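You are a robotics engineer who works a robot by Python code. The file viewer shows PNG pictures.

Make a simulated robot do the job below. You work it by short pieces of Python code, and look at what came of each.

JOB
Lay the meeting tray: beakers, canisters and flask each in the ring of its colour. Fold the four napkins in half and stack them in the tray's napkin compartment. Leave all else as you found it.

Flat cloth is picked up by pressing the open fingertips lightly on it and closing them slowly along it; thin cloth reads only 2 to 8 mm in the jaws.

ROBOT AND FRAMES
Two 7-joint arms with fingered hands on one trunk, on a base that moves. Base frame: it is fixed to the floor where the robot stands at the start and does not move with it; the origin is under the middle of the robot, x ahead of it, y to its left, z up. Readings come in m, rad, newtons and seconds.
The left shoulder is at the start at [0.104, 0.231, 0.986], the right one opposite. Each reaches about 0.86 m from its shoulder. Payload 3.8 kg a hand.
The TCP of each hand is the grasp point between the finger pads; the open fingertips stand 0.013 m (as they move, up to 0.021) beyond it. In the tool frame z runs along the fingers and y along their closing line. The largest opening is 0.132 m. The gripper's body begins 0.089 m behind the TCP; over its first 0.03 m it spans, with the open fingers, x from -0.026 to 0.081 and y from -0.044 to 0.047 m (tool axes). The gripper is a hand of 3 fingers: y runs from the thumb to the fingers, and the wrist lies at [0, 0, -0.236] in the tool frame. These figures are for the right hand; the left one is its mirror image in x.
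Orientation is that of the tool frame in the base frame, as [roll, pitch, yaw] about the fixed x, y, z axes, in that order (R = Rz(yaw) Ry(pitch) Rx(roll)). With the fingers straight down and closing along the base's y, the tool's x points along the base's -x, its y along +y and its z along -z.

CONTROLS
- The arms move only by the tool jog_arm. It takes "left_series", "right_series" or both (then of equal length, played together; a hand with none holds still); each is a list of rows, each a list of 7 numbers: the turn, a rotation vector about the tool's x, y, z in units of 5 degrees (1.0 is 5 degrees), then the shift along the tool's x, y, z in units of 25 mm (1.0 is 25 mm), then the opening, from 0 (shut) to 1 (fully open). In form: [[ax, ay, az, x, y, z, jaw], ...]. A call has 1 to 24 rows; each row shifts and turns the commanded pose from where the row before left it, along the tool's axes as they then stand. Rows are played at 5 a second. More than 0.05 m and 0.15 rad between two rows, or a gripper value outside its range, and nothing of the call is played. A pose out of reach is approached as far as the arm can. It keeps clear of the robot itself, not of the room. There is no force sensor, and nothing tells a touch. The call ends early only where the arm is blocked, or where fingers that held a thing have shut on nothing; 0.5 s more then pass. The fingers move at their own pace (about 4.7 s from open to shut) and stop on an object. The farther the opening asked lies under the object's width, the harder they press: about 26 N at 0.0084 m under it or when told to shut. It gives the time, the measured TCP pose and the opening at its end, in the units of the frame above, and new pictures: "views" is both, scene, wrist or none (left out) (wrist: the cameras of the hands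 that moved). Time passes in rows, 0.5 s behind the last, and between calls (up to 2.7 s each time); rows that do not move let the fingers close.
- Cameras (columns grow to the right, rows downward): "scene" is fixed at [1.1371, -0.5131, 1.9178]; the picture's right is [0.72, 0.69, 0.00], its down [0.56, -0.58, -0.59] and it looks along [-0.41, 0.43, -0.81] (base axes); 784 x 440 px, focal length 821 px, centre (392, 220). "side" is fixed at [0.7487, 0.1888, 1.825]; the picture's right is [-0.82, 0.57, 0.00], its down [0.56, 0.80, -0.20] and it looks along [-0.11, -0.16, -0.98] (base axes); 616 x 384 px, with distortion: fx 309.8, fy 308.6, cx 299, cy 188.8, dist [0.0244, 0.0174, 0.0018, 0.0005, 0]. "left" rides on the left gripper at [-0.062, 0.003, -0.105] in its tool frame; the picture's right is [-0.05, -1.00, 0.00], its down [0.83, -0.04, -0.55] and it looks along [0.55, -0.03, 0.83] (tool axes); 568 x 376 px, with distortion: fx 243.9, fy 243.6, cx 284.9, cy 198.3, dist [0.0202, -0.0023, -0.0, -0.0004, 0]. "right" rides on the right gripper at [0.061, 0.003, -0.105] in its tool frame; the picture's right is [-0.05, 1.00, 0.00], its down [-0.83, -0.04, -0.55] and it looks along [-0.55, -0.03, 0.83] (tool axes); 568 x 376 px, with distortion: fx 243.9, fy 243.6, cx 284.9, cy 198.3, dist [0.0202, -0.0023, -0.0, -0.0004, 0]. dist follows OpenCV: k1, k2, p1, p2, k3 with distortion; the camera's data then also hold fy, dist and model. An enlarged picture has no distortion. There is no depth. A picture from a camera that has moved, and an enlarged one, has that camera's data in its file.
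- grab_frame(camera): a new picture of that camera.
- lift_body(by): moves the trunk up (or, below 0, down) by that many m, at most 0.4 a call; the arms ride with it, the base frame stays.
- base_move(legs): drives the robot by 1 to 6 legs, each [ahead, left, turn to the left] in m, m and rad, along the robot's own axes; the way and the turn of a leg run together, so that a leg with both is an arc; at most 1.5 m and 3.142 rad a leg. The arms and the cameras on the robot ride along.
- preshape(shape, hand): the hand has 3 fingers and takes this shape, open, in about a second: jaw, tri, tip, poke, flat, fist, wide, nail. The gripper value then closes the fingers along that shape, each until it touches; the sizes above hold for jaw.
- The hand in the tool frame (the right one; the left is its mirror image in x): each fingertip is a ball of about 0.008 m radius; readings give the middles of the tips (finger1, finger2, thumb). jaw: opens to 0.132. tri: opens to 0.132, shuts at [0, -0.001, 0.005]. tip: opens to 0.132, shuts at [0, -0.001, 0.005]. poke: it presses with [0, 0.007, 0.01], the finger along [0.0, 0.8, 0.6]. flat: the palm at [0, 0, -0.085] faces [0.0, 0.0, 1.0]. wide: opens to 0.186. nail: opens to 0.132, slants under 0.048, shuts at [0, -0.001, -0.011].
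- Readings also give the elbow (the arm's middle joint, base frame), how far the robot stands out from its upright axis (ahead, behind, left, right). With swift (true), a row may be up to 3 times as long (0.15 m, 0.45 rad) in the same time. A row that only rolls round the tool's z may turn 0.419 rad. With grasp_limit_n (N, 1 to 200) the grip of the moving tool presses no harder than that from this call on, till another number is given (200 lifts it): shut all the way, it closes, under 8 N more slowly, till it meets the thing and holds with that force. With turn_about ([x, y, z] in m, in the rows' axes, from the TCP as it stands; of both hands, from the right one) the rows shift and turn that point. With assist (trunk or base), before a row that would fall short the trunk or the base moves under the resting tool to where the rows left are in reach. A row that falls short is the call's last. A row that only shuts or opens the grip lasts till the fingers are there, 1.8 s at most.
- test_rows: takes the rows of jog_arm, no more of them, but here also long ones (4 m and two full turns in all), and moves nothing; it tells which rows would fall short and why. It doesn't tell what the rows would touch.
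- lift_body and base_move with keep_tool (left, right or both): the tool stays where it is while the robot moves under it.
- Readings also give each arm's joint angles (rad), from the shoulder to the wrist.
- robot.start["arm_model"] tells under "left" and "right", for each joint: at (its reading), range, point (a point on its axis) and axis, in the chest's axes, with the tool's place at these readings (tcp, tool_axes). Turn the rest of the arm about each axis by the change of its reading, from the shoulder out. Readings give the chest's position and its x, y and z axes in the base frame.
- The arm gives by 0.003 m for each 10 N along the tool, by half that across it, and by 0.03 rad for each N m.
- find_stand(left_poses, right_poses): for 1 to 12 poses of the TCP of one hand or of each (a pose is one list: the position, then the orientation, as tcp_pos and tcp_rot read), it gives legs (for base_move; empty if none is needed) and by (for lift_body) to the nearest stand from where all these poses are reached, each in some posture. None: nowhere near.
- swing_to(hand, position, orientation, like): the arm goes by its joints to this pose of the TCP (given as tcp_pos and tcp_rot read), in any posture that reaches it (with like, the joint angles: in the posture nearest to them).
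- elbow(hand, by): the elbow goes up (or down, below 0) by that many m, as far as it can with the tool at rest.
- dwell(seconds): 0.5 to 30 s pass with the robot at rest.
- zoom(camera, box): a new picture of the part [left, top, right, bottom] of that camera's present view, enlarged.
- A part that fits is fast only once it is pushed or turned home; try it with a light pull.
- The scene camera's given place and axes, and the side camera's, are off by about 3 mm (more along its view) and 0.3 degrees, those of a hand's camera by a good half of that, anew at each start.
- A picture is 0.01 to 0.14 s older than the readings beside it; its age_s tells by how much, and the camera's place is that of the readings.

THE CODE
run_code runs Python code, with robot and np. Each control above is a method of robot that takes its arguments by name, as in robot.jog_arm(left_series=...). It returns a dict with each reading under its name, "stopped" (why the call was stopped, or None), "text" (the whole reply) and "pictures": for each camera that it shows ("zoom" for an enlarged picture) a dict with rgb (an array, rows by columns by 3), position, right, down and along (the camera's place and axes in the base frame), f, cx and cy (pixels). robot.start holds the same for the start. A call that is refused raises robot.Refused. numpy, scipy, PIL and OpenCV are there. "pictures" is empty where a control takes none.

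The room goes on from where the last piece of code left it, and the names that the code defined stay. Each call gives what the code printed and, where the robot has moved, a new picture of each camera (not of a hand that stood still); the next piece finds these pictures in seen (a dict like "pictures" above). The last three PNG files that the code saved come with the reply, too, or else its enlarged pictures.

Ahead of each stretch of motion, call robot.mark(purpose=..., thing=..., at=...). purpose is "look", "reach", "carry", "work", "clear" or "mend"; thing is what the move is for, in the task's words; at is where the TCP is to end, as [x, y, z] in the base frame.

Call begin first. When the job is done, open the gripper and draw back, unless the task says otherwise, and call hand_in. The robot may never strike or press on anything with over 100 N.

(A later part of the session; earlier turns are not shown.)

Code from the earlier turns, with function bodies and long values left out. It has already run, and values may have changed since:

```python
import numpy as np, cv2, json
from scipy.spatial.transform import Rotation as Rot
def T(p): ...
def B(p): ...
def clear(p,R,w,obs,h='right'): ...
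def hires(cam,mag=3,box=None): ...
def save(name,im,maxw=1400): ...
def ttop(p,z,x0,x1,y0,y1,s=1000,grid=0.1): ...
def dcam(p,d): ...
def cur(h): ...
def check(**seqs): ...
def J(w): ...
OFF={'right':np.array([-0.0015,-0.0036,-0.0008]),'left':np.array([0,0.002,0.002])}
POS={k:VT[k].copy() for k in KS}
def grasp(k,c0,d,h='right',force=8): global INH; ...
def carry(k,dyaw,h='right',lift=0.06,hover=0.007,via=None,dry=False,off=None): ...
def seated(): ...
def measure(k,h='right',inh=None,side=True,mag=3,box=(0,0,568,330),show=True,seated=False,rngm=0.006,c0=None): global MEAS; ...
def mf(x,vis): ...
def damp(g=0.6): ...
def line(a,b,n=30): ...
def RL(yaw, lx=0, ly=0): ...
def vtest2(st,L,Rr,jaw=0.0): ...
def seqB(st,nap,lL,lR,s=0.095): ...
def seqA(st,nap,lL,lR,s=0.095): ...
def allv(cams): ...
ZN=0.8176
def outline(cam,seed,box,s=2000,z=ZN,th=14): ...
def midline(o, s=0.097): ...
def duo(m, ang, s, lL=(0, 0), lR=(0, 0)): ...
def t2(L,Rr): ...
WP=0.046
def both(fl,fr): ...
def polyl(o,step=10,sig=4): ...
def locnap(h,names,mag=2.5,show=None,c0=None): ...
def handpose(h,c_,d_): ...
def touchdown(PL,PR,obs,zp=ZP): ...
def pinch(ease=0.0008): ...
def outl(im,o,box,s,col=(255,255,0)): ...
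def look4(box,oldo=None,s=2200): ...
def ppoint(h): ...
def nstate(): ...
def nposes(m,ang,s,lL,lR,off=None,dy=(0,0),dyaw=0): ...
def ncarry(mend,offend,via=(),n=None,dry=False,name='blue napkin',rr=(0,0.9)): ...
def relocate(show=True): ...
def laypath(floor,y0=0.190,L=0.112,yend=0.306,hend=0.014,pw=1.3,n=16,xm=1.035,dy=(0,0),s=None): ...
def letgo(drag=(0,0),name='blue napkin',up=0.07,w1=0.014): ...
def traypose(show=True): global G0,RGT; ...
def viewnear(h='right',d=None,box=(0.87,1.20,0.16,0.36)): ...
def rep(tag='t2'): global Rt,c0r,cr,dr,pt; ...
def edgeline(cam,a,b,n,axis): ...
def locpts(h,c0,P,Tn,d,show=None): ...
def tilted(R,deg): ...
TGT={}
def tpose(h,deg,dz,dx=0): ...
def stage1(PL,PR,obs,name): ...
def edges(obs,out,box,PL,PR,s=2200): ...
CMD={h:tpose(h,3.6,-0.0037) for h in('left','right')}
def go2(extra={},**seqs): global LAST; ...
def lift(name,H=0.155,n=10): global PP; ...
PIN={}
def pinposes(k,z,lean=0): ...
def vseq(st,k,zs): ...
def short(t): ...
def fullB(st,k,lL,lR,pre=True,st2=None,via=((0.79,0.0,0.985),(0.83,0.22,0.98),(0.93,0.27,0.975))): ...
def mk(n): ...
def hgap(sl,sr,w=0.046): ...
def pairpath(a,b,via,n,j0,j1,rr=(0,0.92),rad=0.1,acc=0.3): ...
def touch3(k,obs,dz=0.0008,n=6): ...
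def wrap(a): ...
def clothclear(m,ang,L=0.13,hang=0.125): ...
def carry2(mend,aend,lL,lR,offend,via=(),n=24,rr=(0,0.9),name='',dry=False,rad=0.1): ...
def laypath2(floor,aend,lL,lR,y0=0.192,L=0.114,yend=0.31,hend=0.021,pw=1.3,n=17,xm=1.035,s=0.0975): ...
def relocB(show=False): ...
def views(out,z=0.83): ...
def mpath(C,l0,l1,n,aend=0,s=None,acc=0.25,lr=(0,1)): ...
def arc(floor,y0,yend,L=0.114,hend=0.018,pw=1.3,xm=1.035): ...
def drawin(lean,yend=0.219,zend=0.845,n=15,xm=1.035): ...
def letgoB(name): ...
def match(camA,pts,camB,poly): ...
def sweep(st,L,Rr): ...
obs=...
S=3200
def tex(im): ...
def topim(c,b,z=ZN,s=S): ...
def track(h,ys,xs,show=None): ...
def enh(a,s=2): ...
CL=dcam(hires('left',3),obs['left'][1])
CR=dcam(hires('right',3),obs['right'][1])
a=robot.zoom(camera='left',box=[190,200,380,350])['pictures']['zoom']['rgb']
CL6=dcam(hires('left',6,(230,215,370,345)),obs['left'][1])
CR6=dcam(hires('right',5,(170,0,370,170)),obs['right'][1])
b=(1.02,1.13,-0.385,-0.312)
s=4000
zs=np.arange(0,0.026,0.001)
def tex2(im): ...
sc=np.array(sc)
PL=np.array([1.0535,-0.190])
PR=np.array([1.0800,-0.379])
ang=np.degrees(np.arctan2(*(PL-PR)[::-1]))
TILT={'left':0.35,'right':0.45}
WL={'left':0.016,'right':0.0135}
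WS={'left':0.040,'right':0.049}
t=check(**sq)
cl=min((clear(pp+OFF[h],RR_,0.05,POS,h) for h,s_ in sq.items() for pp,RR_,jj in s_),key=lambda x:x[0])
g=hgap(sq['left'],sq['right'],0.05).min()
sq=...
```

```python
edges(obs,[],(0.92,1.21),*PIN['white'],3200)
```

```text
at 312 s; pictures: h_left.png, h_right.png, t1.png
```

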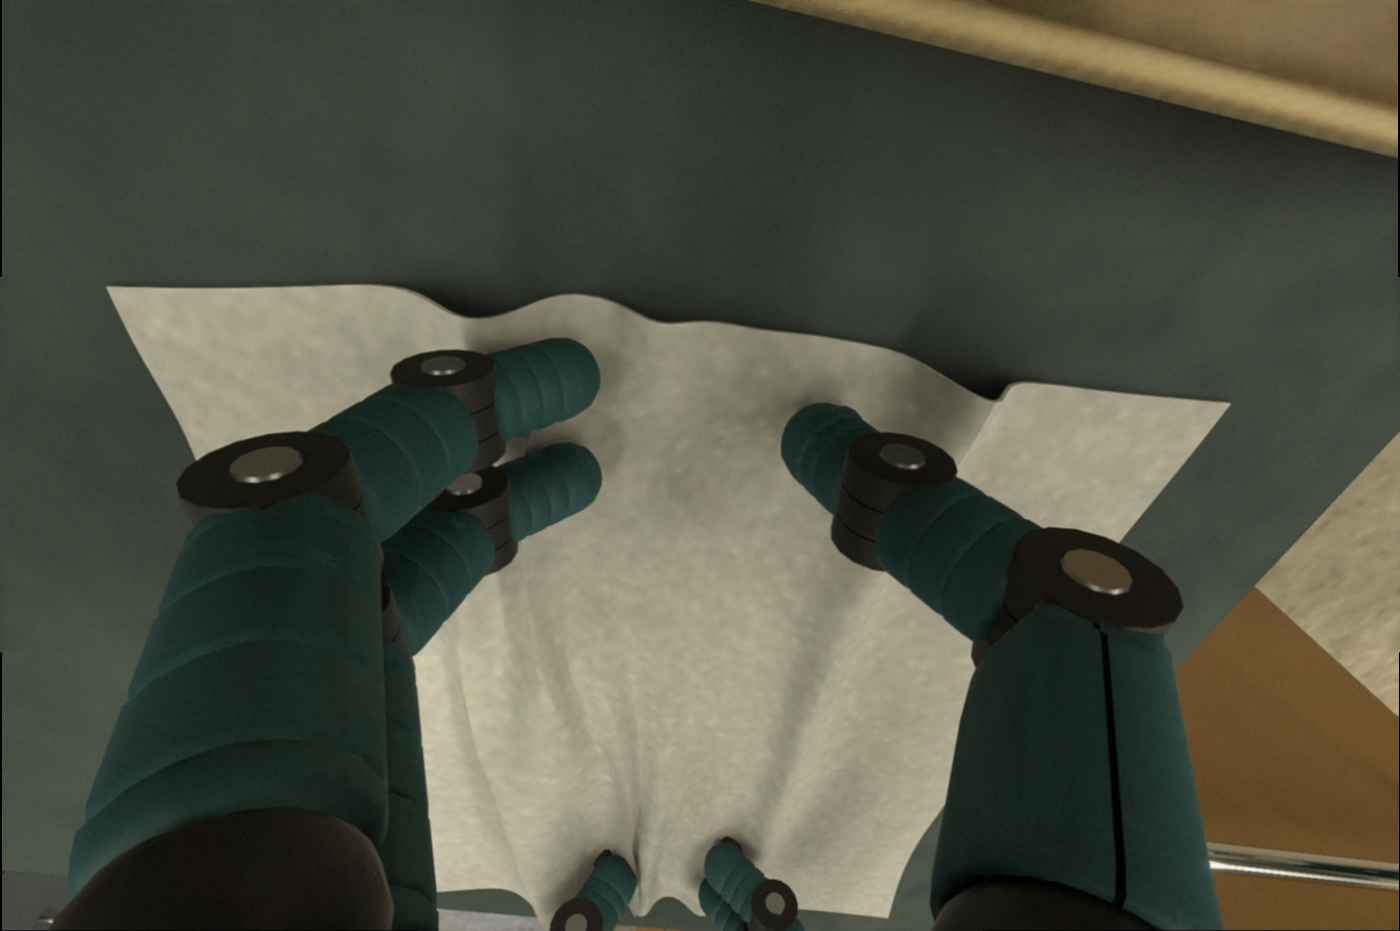

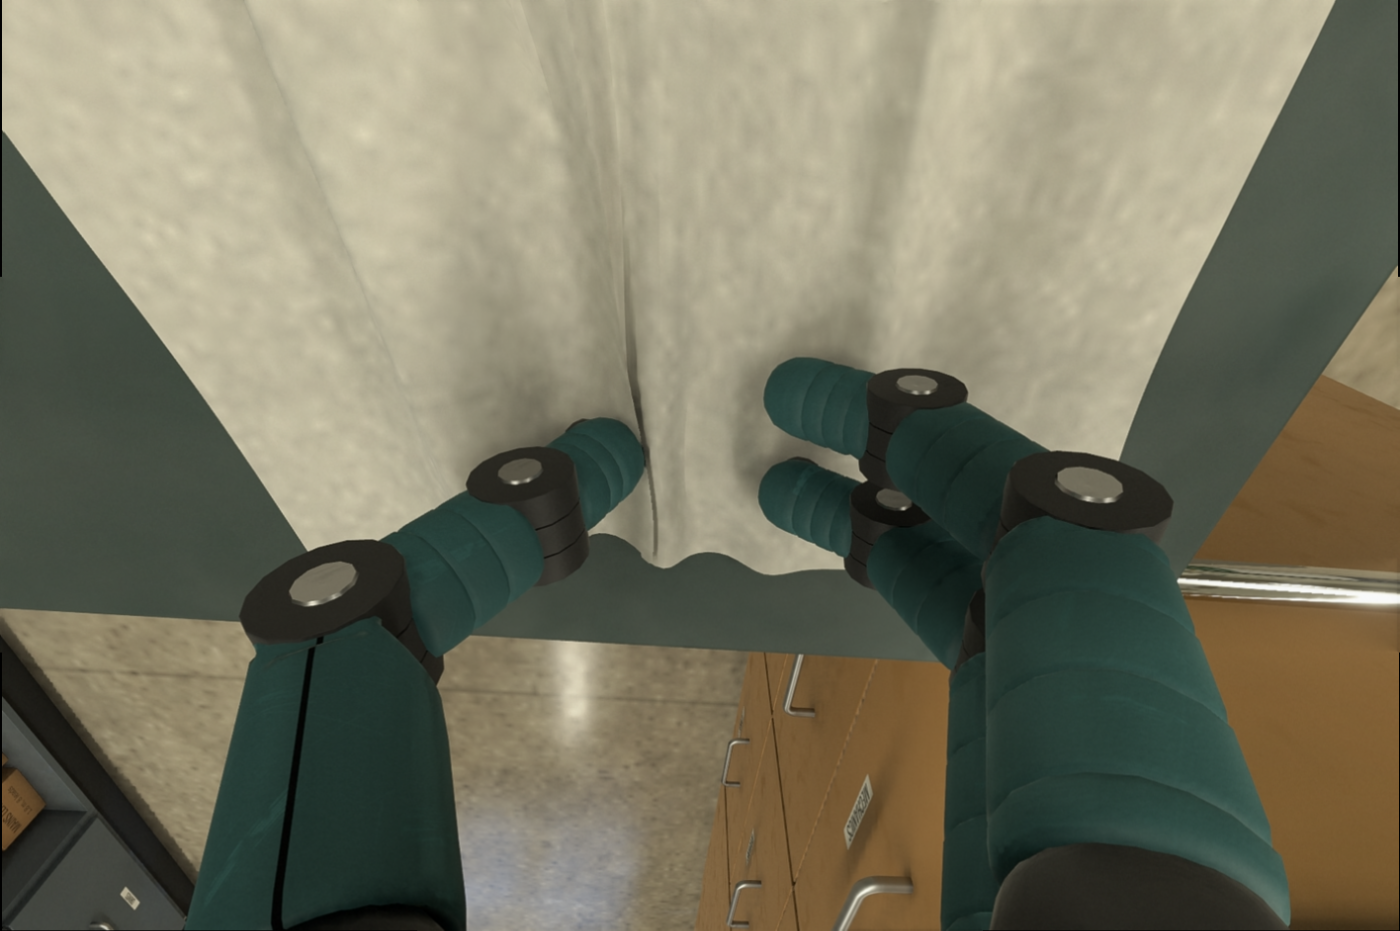

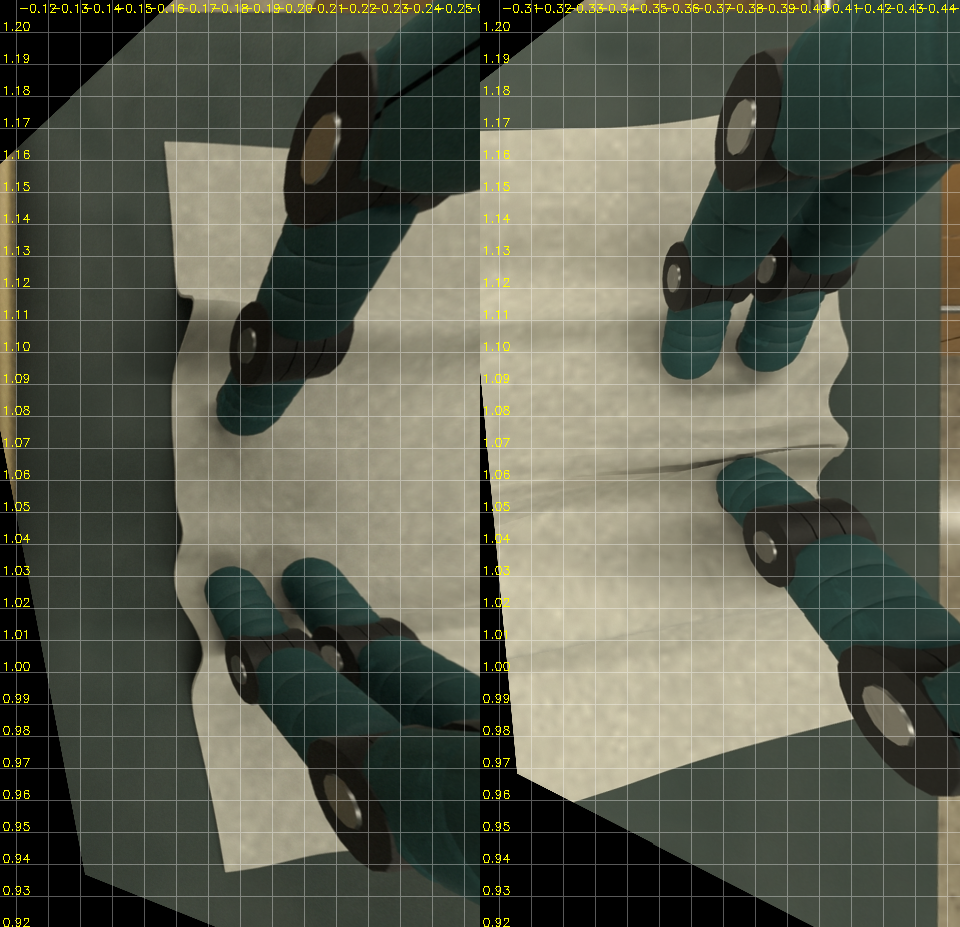

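```python
BW=(0.92,1.21,-0.44,-0.14)
def texm(im):
    g=cv2.cvtColor(im,cv2.COLOR_RGB2GRAY).astype(np.float32);m=(im[...,0]>100)&(im[...,0].astype(int)>=im[...,1].astype(int)-4)
    m=cv2.erode(m.astype(np.uint8),np.ones((7,7),np.uint8)).astype(np.float32)
    bl=lambda a,s:cv2.GaussianBlur(a*m,(0,0),s)/np.maximum(cv2.GaussianBlur(m,(0,0),s),1e-3)
    return np.clip(bl(g,1.6)/np.maximum(bl(g,7),1)-1,-0.04,0.04)*m,m
RF={h:texm(topim(dcam(obs[h][0],obs[h][1]),BW)) for h in('left','right')}
def mat(h,c,x,y,w=0.005,v=0.008,z=0.0,ref=None):
    ta,ma=RF[ref or h];tc,mc=texm(topim(c,(x-0.02,x+0.02,y-0.02,y+0.02),ZN+z));n=tc.shape[0]//2;W=int(w*S);V=int(v*S)
    if mc[n-W:n+W,n-V:n+V].mean()<0.7: return None
    i=int((BW[1]-x)*S);j=int((BW[3]-y)*S);i0=max(i-W-130,0);j0=max(j-V-50,0);A=ta[i0:i+W+130,j0:j+V+50];Mk=ma[i0:i+W+130,j0:j+V+50];best=(-1,)
    ok=cv2.matchTemplate(Mk,np.ones((2*W,2*V),np.float32),cv2.TM_CCORR)/(4*W*V)>0.7
    for a in range(-18,19,3):
        t=cv2.warpAffine(tc,cv2.getRotationMatrix2D((n,n),a,1),tc.shape[::-1])[n-W:n+W,n-V:n+V]
        r=np.nan_to_num(cv2.matchTemplate(A,t,cv2.TM_CCOEFF_NORMED))*ok;_,m,_,l=cv2.minMaxLoc(r)
        if m>best[0]: best=(m,BW[1]-(l[1]+i0+W)/S,BW[3]-(l[0]+j0+V)/S,a)
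    return best
def matrow(h,c,y,xs,**k):
    o=[]
    for x in xs:
        b_=mat(h,c,x,y,**k)
        if b_: o.append('%.3f>%+.0f,y%.3f,%d(%.2f)'%(x,(b_[1]-1.0595)*1000,b_[2],b_[3],b_[0]))
    print(h,y,' '.join(o))
cl_=dcam(hires('left',3),obs['left'][1]);cr_=dcam(hires('right',3),obs['right'][1])
for y in(-0.17,-0.185,-0.2,-0.22,-0.24): matrow('left',cl_,y,[1.04,1.047,1.054,1.061,1.068,1.085])
for y in(-0.335,-0.35,-0.365,-0.385): matrow('right',cr_,y,[1.025,1.035,1.045,1.075,1.082,1.09,1.10,1.125])
a=robot.zoom(camera='right',box=[200,100,380,250])['pictures']['zoom']['rgb'];c=robot.zoom(camera='left',box=[200,300,340,376])['pictures']['zoom']['rgb']
save('t1',enh(a));save('t2',enh(c))
```

```text
left -0.17 
left -0.185 1.040>-0,y-0.197,12(0.70) 1.047>-32,y-0.175,-3(0.57) 1.054>+3,y-0.182,3(0.72) 1.061>+10,y-0.183,0(0.64) 1.068>-12,y-0.181,0(0.60)
left -0.2 1.040>-2,y-0.199,-3(0.73) 1.047>+4,y-0.192,9(0.55) 1.054>+6,y-0.201,9(0.66) 1.061>+5,y-0.188,-12(0.49) 1.068>+29,y-0.185,-3(0.52)
left -0.22 1.040>-9,y-0.222,-3(0.79) 1.047>-2,y-0.223,-6(0.85) 1.054>+5,y-0.221,-6(0.74) 1.061>+12,y-0.222,-6(0.78) 1.068>+19,y-0.223,3(0.46) 1.085>-13,y-0.231,6(0.45)
left -0.24 1.040>-12,y-0.243,-6(0.92) 1.047>-5,y-0.243,-3(0.82) 1.054>+3,y-0.243,-3(0.88) 1.061>+10,y-0.243,-3(0.92) 1.068>+18,y-0.243,-3(0.93) 1.085>-10,y-0.233,6(0.56)
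right -0.335 1.025>-50,y-0.337,-9(0.69) 1.035>-41,y-0.338,-12(0.86) 1.045>-31,y-0.341,-12(0.86) 1.075>+17,y-0.341,-3(0.74) 1.082>+25,y-0.341,-3(0.91) 1.090>+34,y-0.340,0(0.85) 1.100>+45,y-0.339,0(0.84) 1.125>+76,y-0.339,-3(0.80)
right -0.35 1.025>-52,y-0.349,-12(0.66) 1.035>-44,y-0.352,-12(0.86) 1.045>-34,y-0.356,-12(0.75) 1.075>-5,y-0.351,0(0.62) 1.082>+25,y-0.356,0(0.79) 1.090>+34,y-0.355,3(0.89) 1.100>+45,y-0.354,0(0.69) 1.125>+75,y-0.353,-3(0.75)
right -0.365 1.025>-11,y-0.352,-6(0.61) 1.035>-47,y-0.365,-15(0.74) 1.045>+8,y-0.380,-9(0.61) 1.075>+10,y-0.380,3(0.67) 1.082>+25,y-0.370,9(0.64)
right -0.385 1.025>-53,y-0.383,-6(0.58) 1.075>+10,y-0.377,-9(0.81) 1.082>+10,y-0.377,-12(0.68) 1.090>-7,y-0.400,-9(0.55)
at 312 s; pictures: t1.png, t2.png
```

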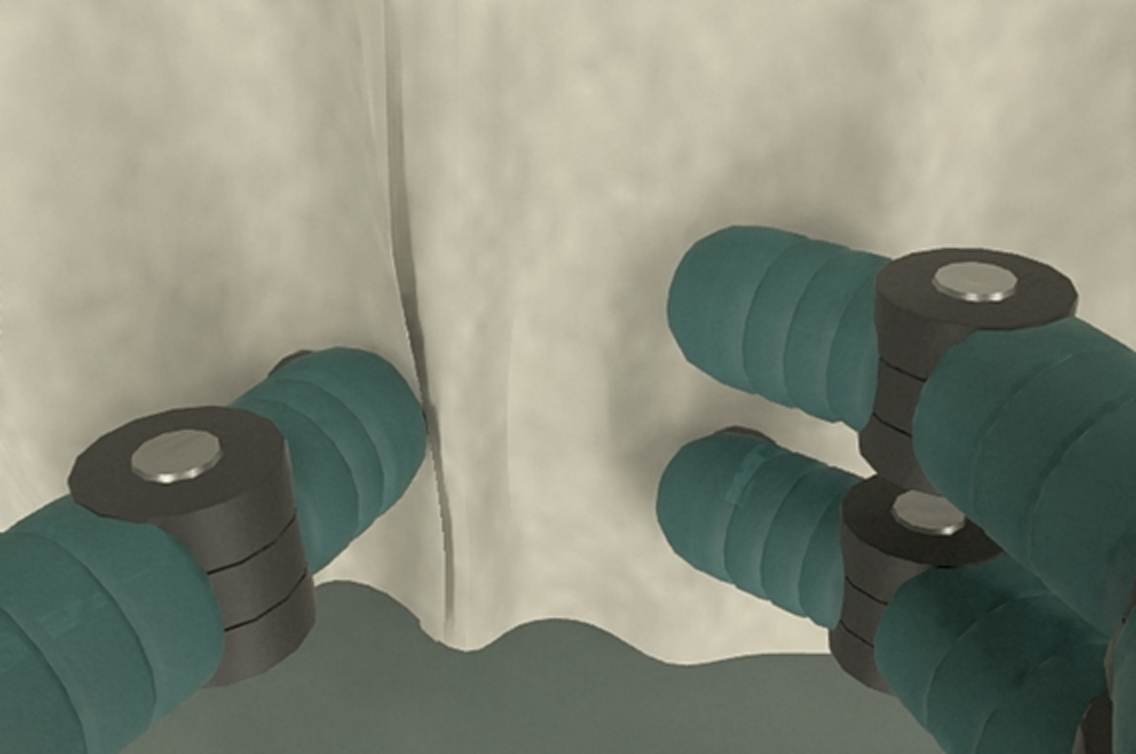

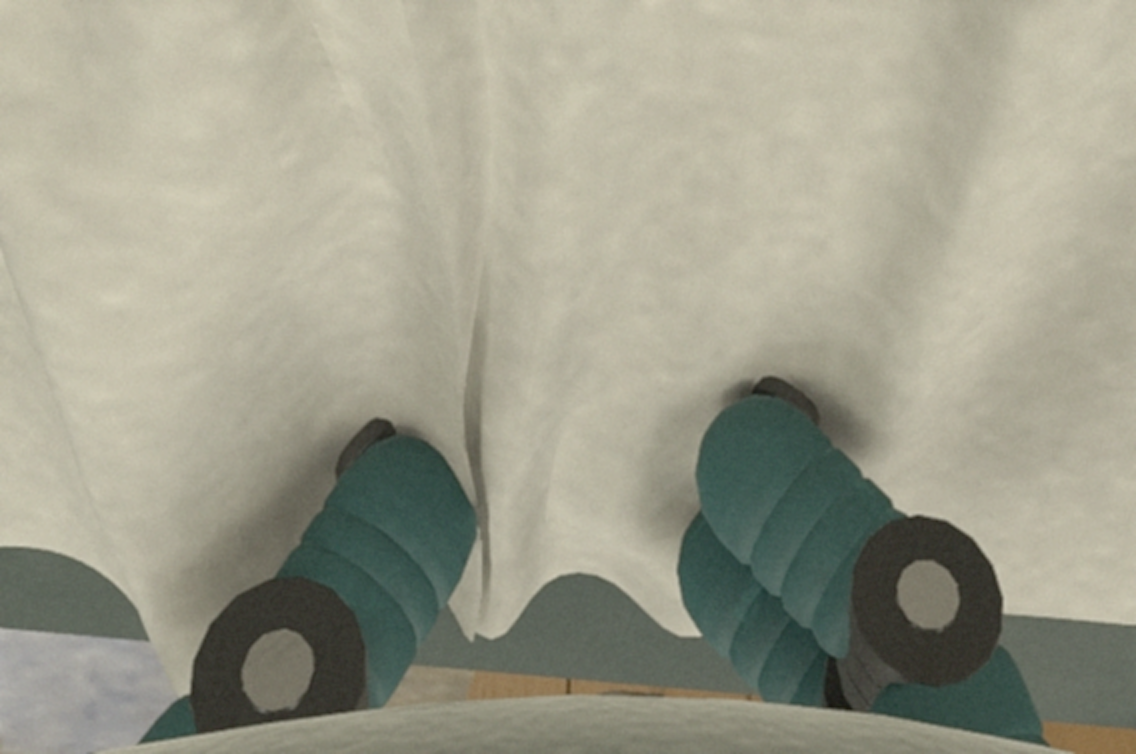

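```python
LAST=robot.dwell(seconds=0.5)
for h in('left','right'):
    p,R=cur(h);print(h,LAST[h+'_opening'],LAST[h+'_fingertips'],(T(p-CMD[h][0])*1000).round(1))
    Rt=TGT[h][2].T@R
    for t in LAST[h+'_fingertips']: print('   ',T(p+OFF[h]+Rt@np.array(t)).round(4))
```

```text
left 0.0413 [[-0.0124, 0.0274, 0.0061], [0.0122, 0.0277, 0.0048], [-0.0002, -0.0304, 0.0037]] [ 0.9 -0.7  3.1]
    [ 1.0255 -0.1822  0.826 ]
    [ 1.0287 -0.2066  0.8274]
    [ 1.0845 -0.1863  0.8281]
right 0.0269 [[0.0114, 0.0203, 0.0059], [-0.0118, 0.019, 0.0055], [-0.0005, -0.0208, 0.0027]] [ 0.3 -0.1  1.8]
    [ 1.0988 -0.365   0.825 ]
    [ 1.1007 -0.3881  0.8254]
    [ 1.0597 -0.3825  0.8278]
at 313 s; pictures: scene, side
```

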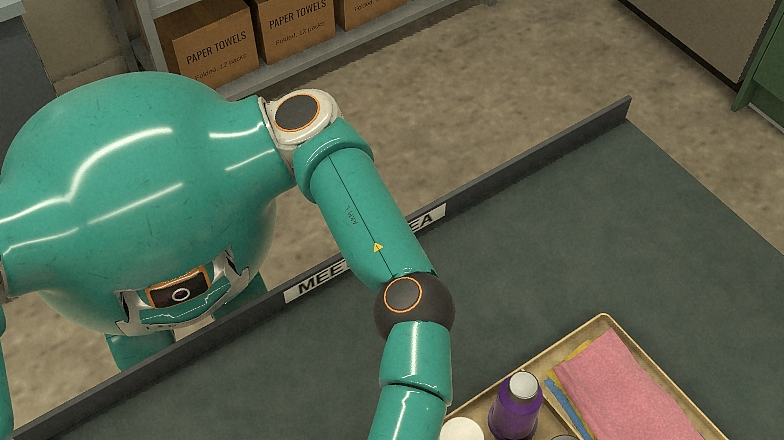

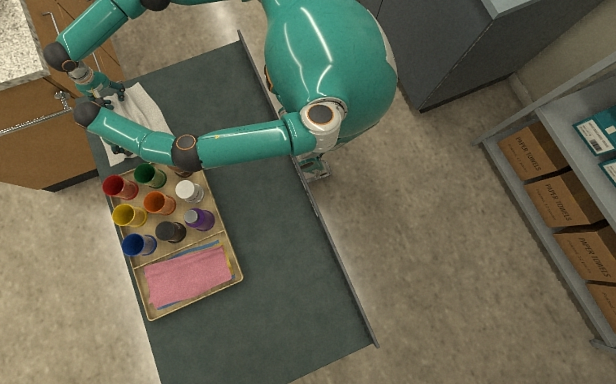

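```python
DX={'left':-0.0065,'right':-0.0085}
sq={'left':[tpose('left',TILT['left'],dz,DX['left']*u)+(J(w),) for dz,u,w in((0.004,0,0.0413),(0.007,0.1,0.0445),(0.0078,0.55,0.0445),(0.0075,0.9,0.0445),(0.007,1,0.0445))],
    'right':[tpose('right',TILT['right'],dz,DX['right']*u)+(J(w),) for dz,u,w in((0.004,0,0.027),(0.007,0.1,0.027),(0.0078,0.5,0.0225),(0.0075,0.85,0.018),(0.007,1,0.0145))]}
robot.mark(purpose='mend',thing='white napkin',at=sq['right'][-1][0].tolist())
go2(**sq)
def tips():
    for h in('left','right'):
        p,R=cur(h);Rt=TGT[h][2].T@R
        print(h,[T(p+OFF[h]+Rt@np.array(t)).round(4).tolist() for t in LAST[h+'_fingertips']])
tips()
def look():
    global cl_,cr_
    robot.grab_frame(camera='side');edges(obs,[],(0.92,1.21),*PIN['white'],3200)
    cl_=dcam(hires('left',3),obs['left'][1]);cr_=dcam(hires('right',3),obs['right'][1])
look()
for y in(-0.22,-0.24): matrow('left',cl_,y,[1.04,1.047,1.054,1.061,1.068])
for y in(-0.335,-0.35): matrow('right',cr_,y,[1.025,1.035,1.045,1.075,1.082,1.09,1.10])
```

```text
left 5 rows; at [ 1.0446 -0.1934  0.833 ] err mm [ 0.1 -0.8  0.8] rot err deg [ 0.04  0.   -0.07] open 0.046 [[-0.0109, 0.0303, 0.0055], [0.0119, 0.0308, 0.0049], [0.0005, -0.0321, 0.0034]]
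right 5 rows; at [ 1.0717 -0.3713  0.8364] err mm [ 0.6 -0.6  0.2] rot err deg [ 0.01 -0.08  0.08] open 0.0181 [[0.012, 0.0158, 0.005], [-0.0119, 0.0154, 0.0047], [0.0001, -0.0167, 0.0026]]
left [[1.0157, -0.1841, 0.8308], [1.0183, -0.2068, 0.8314], [1.079, -0.1868, 0.8325]]
right [[1.086, -0.3655, 0.8307], [1.089, -0.3893, 0.831], [1.0555, -0.3819, 0.8328]]
left -0.22 1.040>-5,y-0.221,-6(0.80) 1.047>+2,y-0.218,-9(0.64) 1.054>+9,y-0.219,-9(0.72) 1.061>+16,y-0.220,-3(0.59) 1.068>-14,y-0.206,18(0.55)
left -0.24 1.040>-9,y-0.242,-3(0.74) 1.047>-1,y-0.241,-6(0.76) 1.054>+7,y-0.241,-9(0.85) 1.061>+14,y-0.242,-6(0.87) 1.068>+22,y-0.242,-6(0.89)
right -0.335 1.025>-50,y-0.336,-12(0.89) 1.035>-40,y-0.338,-12(0.91) 1.045>-30,y-0.341,-9(0.90) 1.075>+18,y-0.341,-3(0.75) 1.082>+26,y-0.341,-3(0.86) 1.090>+35,y-0.340,0(0.72) 1.100>+47,y-0.339,0(0.88)
right -0.35 1.025>-52,y-0.349,-15(0.75) 1.035>-43,y-0.353,-12(0.91) 1.045>-33,y-0.356,-12(0.87) 1.075>-4,y-0.350,0(0.72) 1.082>+26,y-0.356,0(0.69) 1.090>+34,y-0.355,-3(0.75) 1.100>+46,y-0.355,0(0.80)
at 314 s; pictures: scene, right, left, side, h_left.png, h_right.png, t1.png
```

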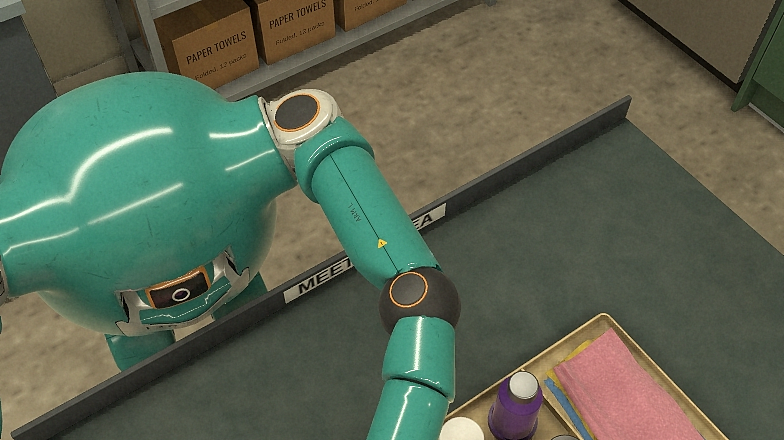

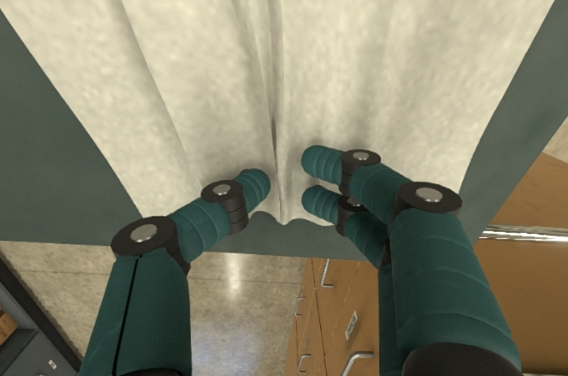

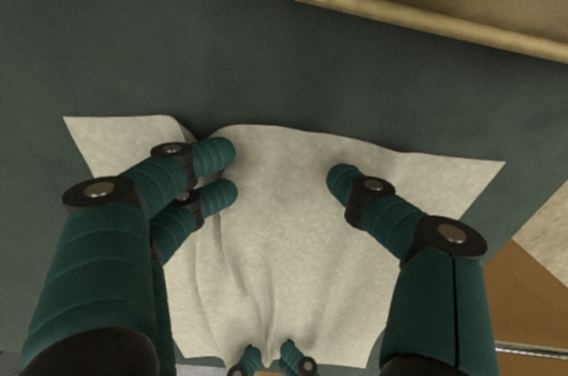

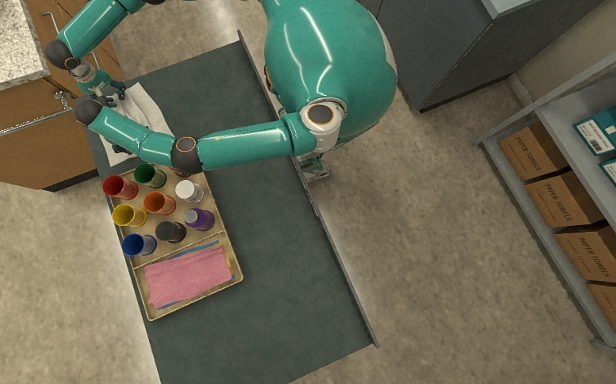

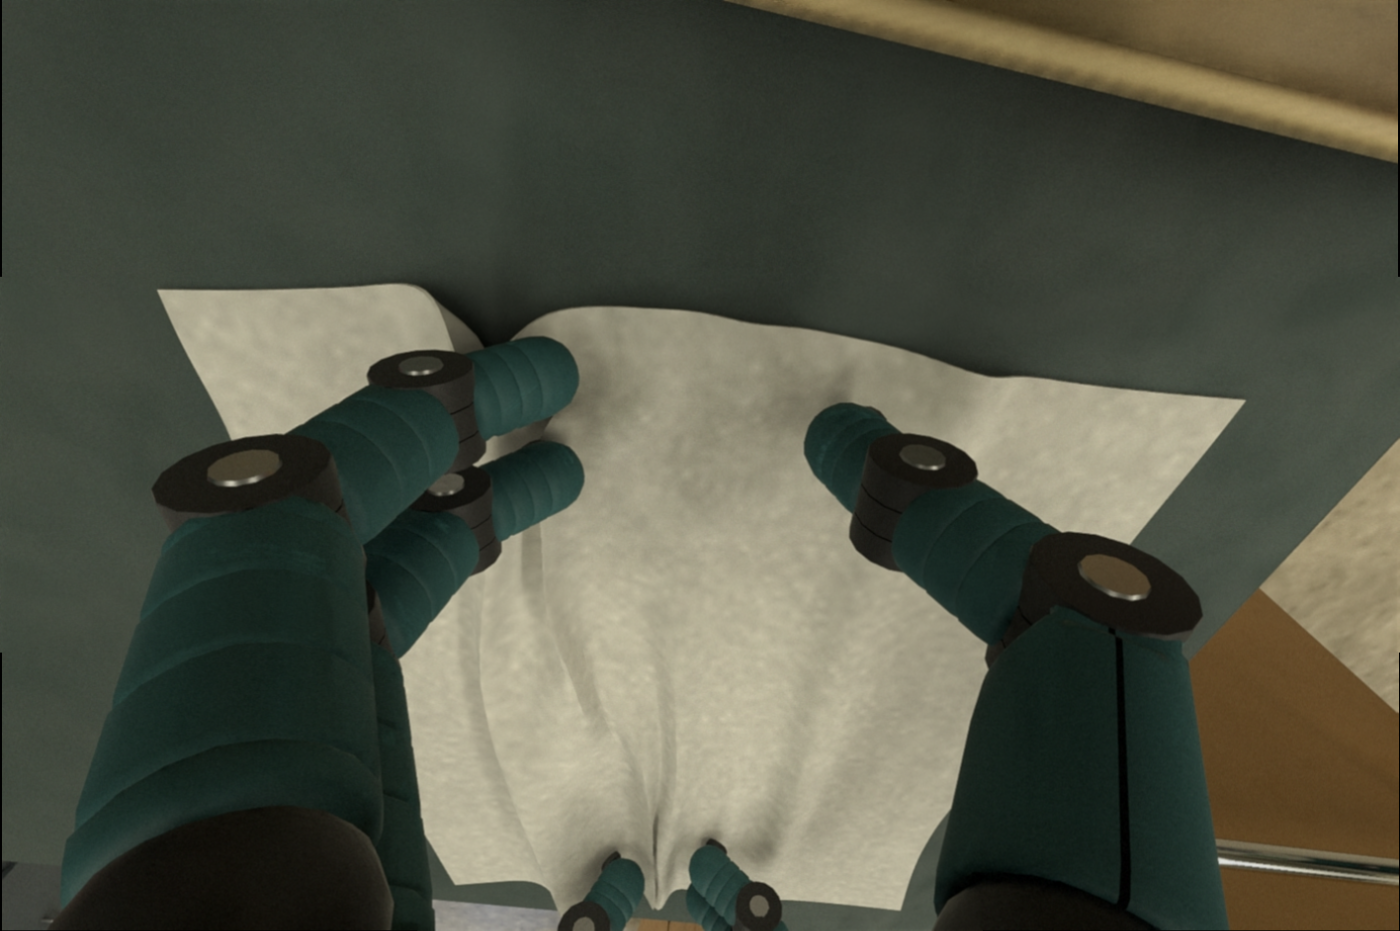

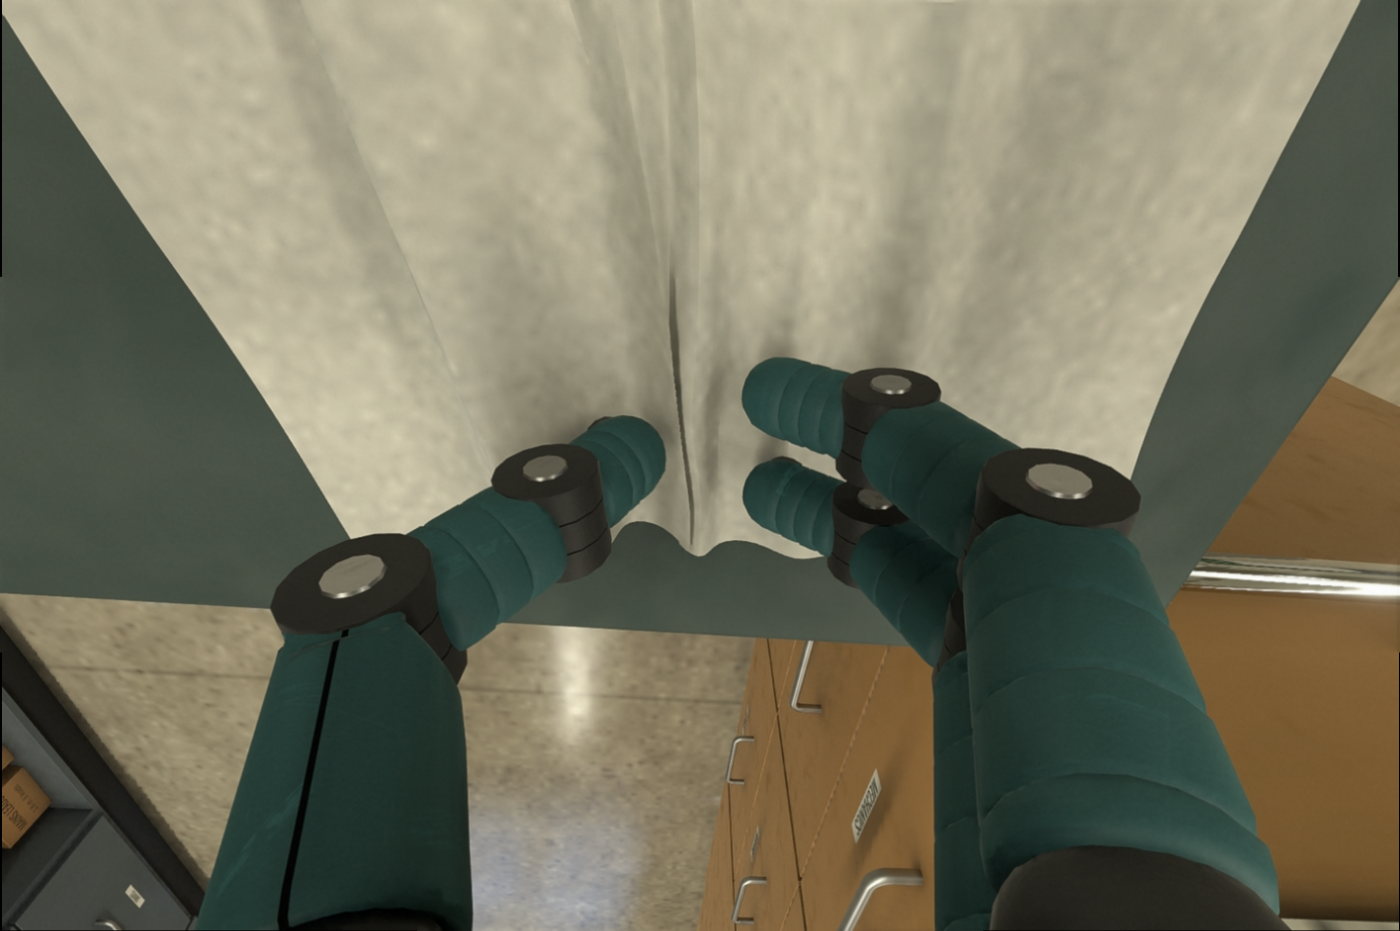

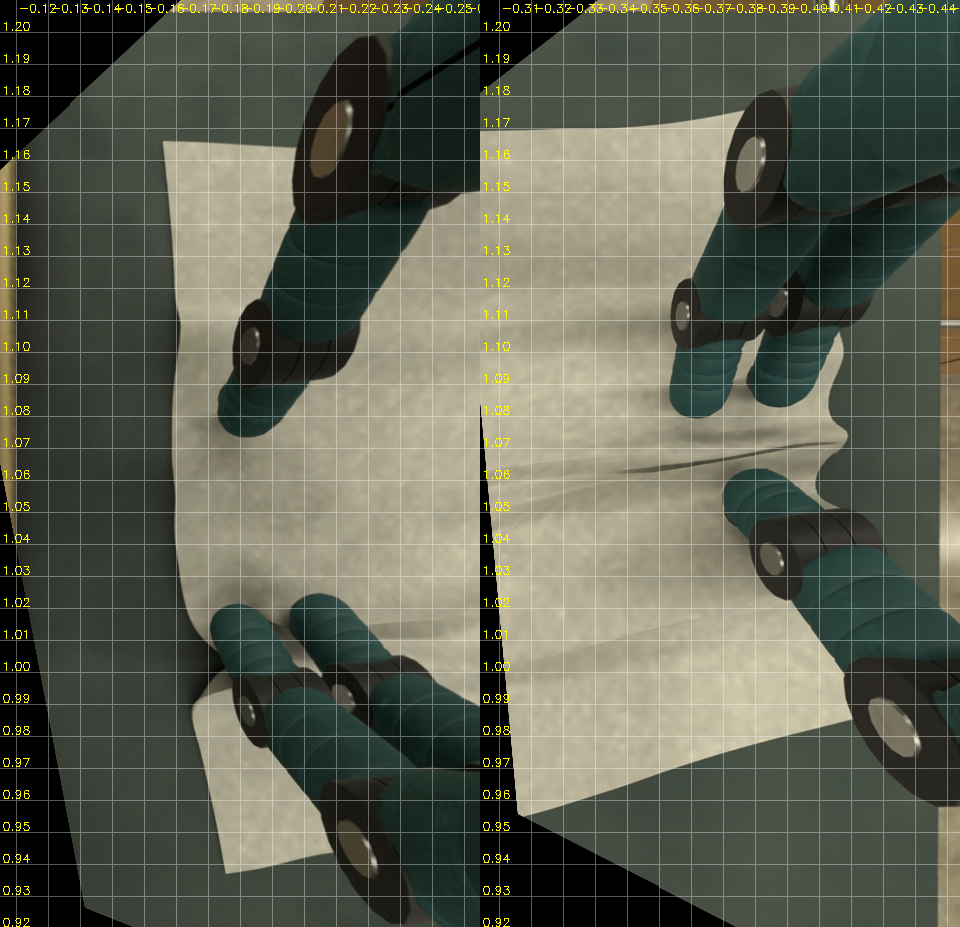

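```python
TILT={'left':0.35,'right':1.0};DX={'left':-0.0085,'right':-0.0085}
land={'left':[tpose('left',0.35,dz,dx)+(J(0.041),) for dz,dx in((0.0058,-0.008),(0.003,-0.0085),(0.0008,-0.0085),(-0.0003,-0.0085))],
      'right':[tpose('right',t,dz,-0.0085)+(J(0.0145),) for dz,t in((0.0055,0.7),(0.0027,1.0),(0.0003,1.0),(-0.0010,1.0))]}
robot.mark(purpose='reach',thing='white napkin',at=land['right'][-1][0].tolist())
go2(**land);tips()
sq={'left':[tpose('left',t,dz,-0.0085)+(J(w),) for t,dz,w in((0.35,-0.001,0.037),(0.4,-0.0016,0.033),(0.45,-0.002,0.029),(0.5,-0.002,0.025))],
    'right':[tpose('right',1.0,dz,-0.0085)+(J(w),) for dz,w in((-0.001,0.0145),(-0.001,0.0145),(-0.0016,0.0145),(-0.0024,0.0112))]}
robot.mark(purpose='work',thing='white napkin',at=sq['right'][-1][0].tolist())
go2(extra={'grasp_limit_n':12},**sq);tips()
look()
for y in(-0.22,-0.24): matrow('left',cl_,y,[1.03,1.04,1.047,1.054,1.061,1.068])
for y in(-0.335,-0.35): matrow('right',cr_,y,[1.025,1.035,1.045,1.075,1.082,1.09,1.10])
```

```text
left 4 rows; at [ 1.0422 -0.1932  0.8291] err mm [-0.4 -0.6  4.2] rot err deg [-0.03  0.05 -0.13] open 0.0405 [[-0.0116, 0.0266, 0.0044], [0.012, 0.0276, 0.0047], [0.0003, -0.0297, 0.0039]]
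right 4 rows; at [ 1.0708 -0.3707  0.8321] err mm [-0.2  0.   3.9] rot err deg [ 0.16 -0.32  0.08] open 0.0144 [[0.012, 0.0149, 0.0049], [-0.0119, 0.0154, 0.0047], [0.0005, -0.0156, 0.0043]]
left [[1.0167, -0.1827, 0.828], [1.019, -0.2062, 0.8277], [1.0741, -0.1868, 0.8281]]
right [[1.0843, -0.365, 0.8267], [1.0881, -0.3886, 0.8269], [1.0557, -0.3807, 0.8266]]
left 4 rows; at [ 1.0402 -0.194   0.8281] err mm [-2.4 -1.3  4.9] rot err deg [-0.1   0.12 -0.19] open 0.0238 [[-0.0117, 0.0155, 0.0046], [0.012, 0.0206, 0.003], [0.0004, -0.0179, 0.0027]]
right 4 rows; at [ 1.0702 -0.3708  0.8305] err mm [-0.8 -0.1  3.7] rot err deg [ 0.15 -0.2   0.08] open 0.0122 [[0.0124, 0.0104, 0.0045], [-0.0116, 0.0104, 0.0039], [0.0002, -0.0103, 0.002]]
left [[1.0257, -0.1818, 0.8267], [1.0239, -0.206, 0.8284], [1.0605, -0.1893, 0.8283]]
right [[1.0791, -0.3654, 0.8254], [1.0825, -0.3892, 0.8259], [1.0603, -0.3804, 0.8274]]
left -0.22 1.040>-10,y-0.233,9(0.50) 1.047>-13,y-0.213,-18(0.55) 1.054>+7,y-0.214,-18(0.45) 1.061>+7,y-0.217,15(0.62) 1.068>+20,y-0.225,12(0.66)
left -0.24 1.030>-22,y-0.242,-9(0.71) 1.040>-8,y-0.238,18(0.52) 1.047>-3,y-0.237,9(0.53) 1.054>+4,y-0.235,0(0.68) 1.061>+11,y-0.236,-6(0.53) 1.068>+15,y-0.235,12(0.58)
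right -0.335 1.025>-52,y-0.336,-9(0.83) 1.035>-44,y-0.338,-12(0.90) 1.045>+24,y-0.348,0(0.62) 1.075>-4,y-0.348,-12(0.56) 1.082>+27,y-0.342,0(0.82) 1.090>+36,y-0.341,0(0.83) 1.100>+47,y-0.340,0(0.87)
right -0.35 1.025>-55,y-0.349,-15(0.72) 1.035>-47,y-0.352,-15(0.91) 1.045>-37,y-0.355,-15(0.67) 1.075>-3,y-0.364,-3(0.66) 1.082>+27,y-0.357,-3(0.73) 1.090>+35,y-0.356,0(0.83) 1.100>+46,y-0.355,0(0.66)
at 317 s; pictures: scene, right, left, side, h_left.png, h_right.png, t1.png
```

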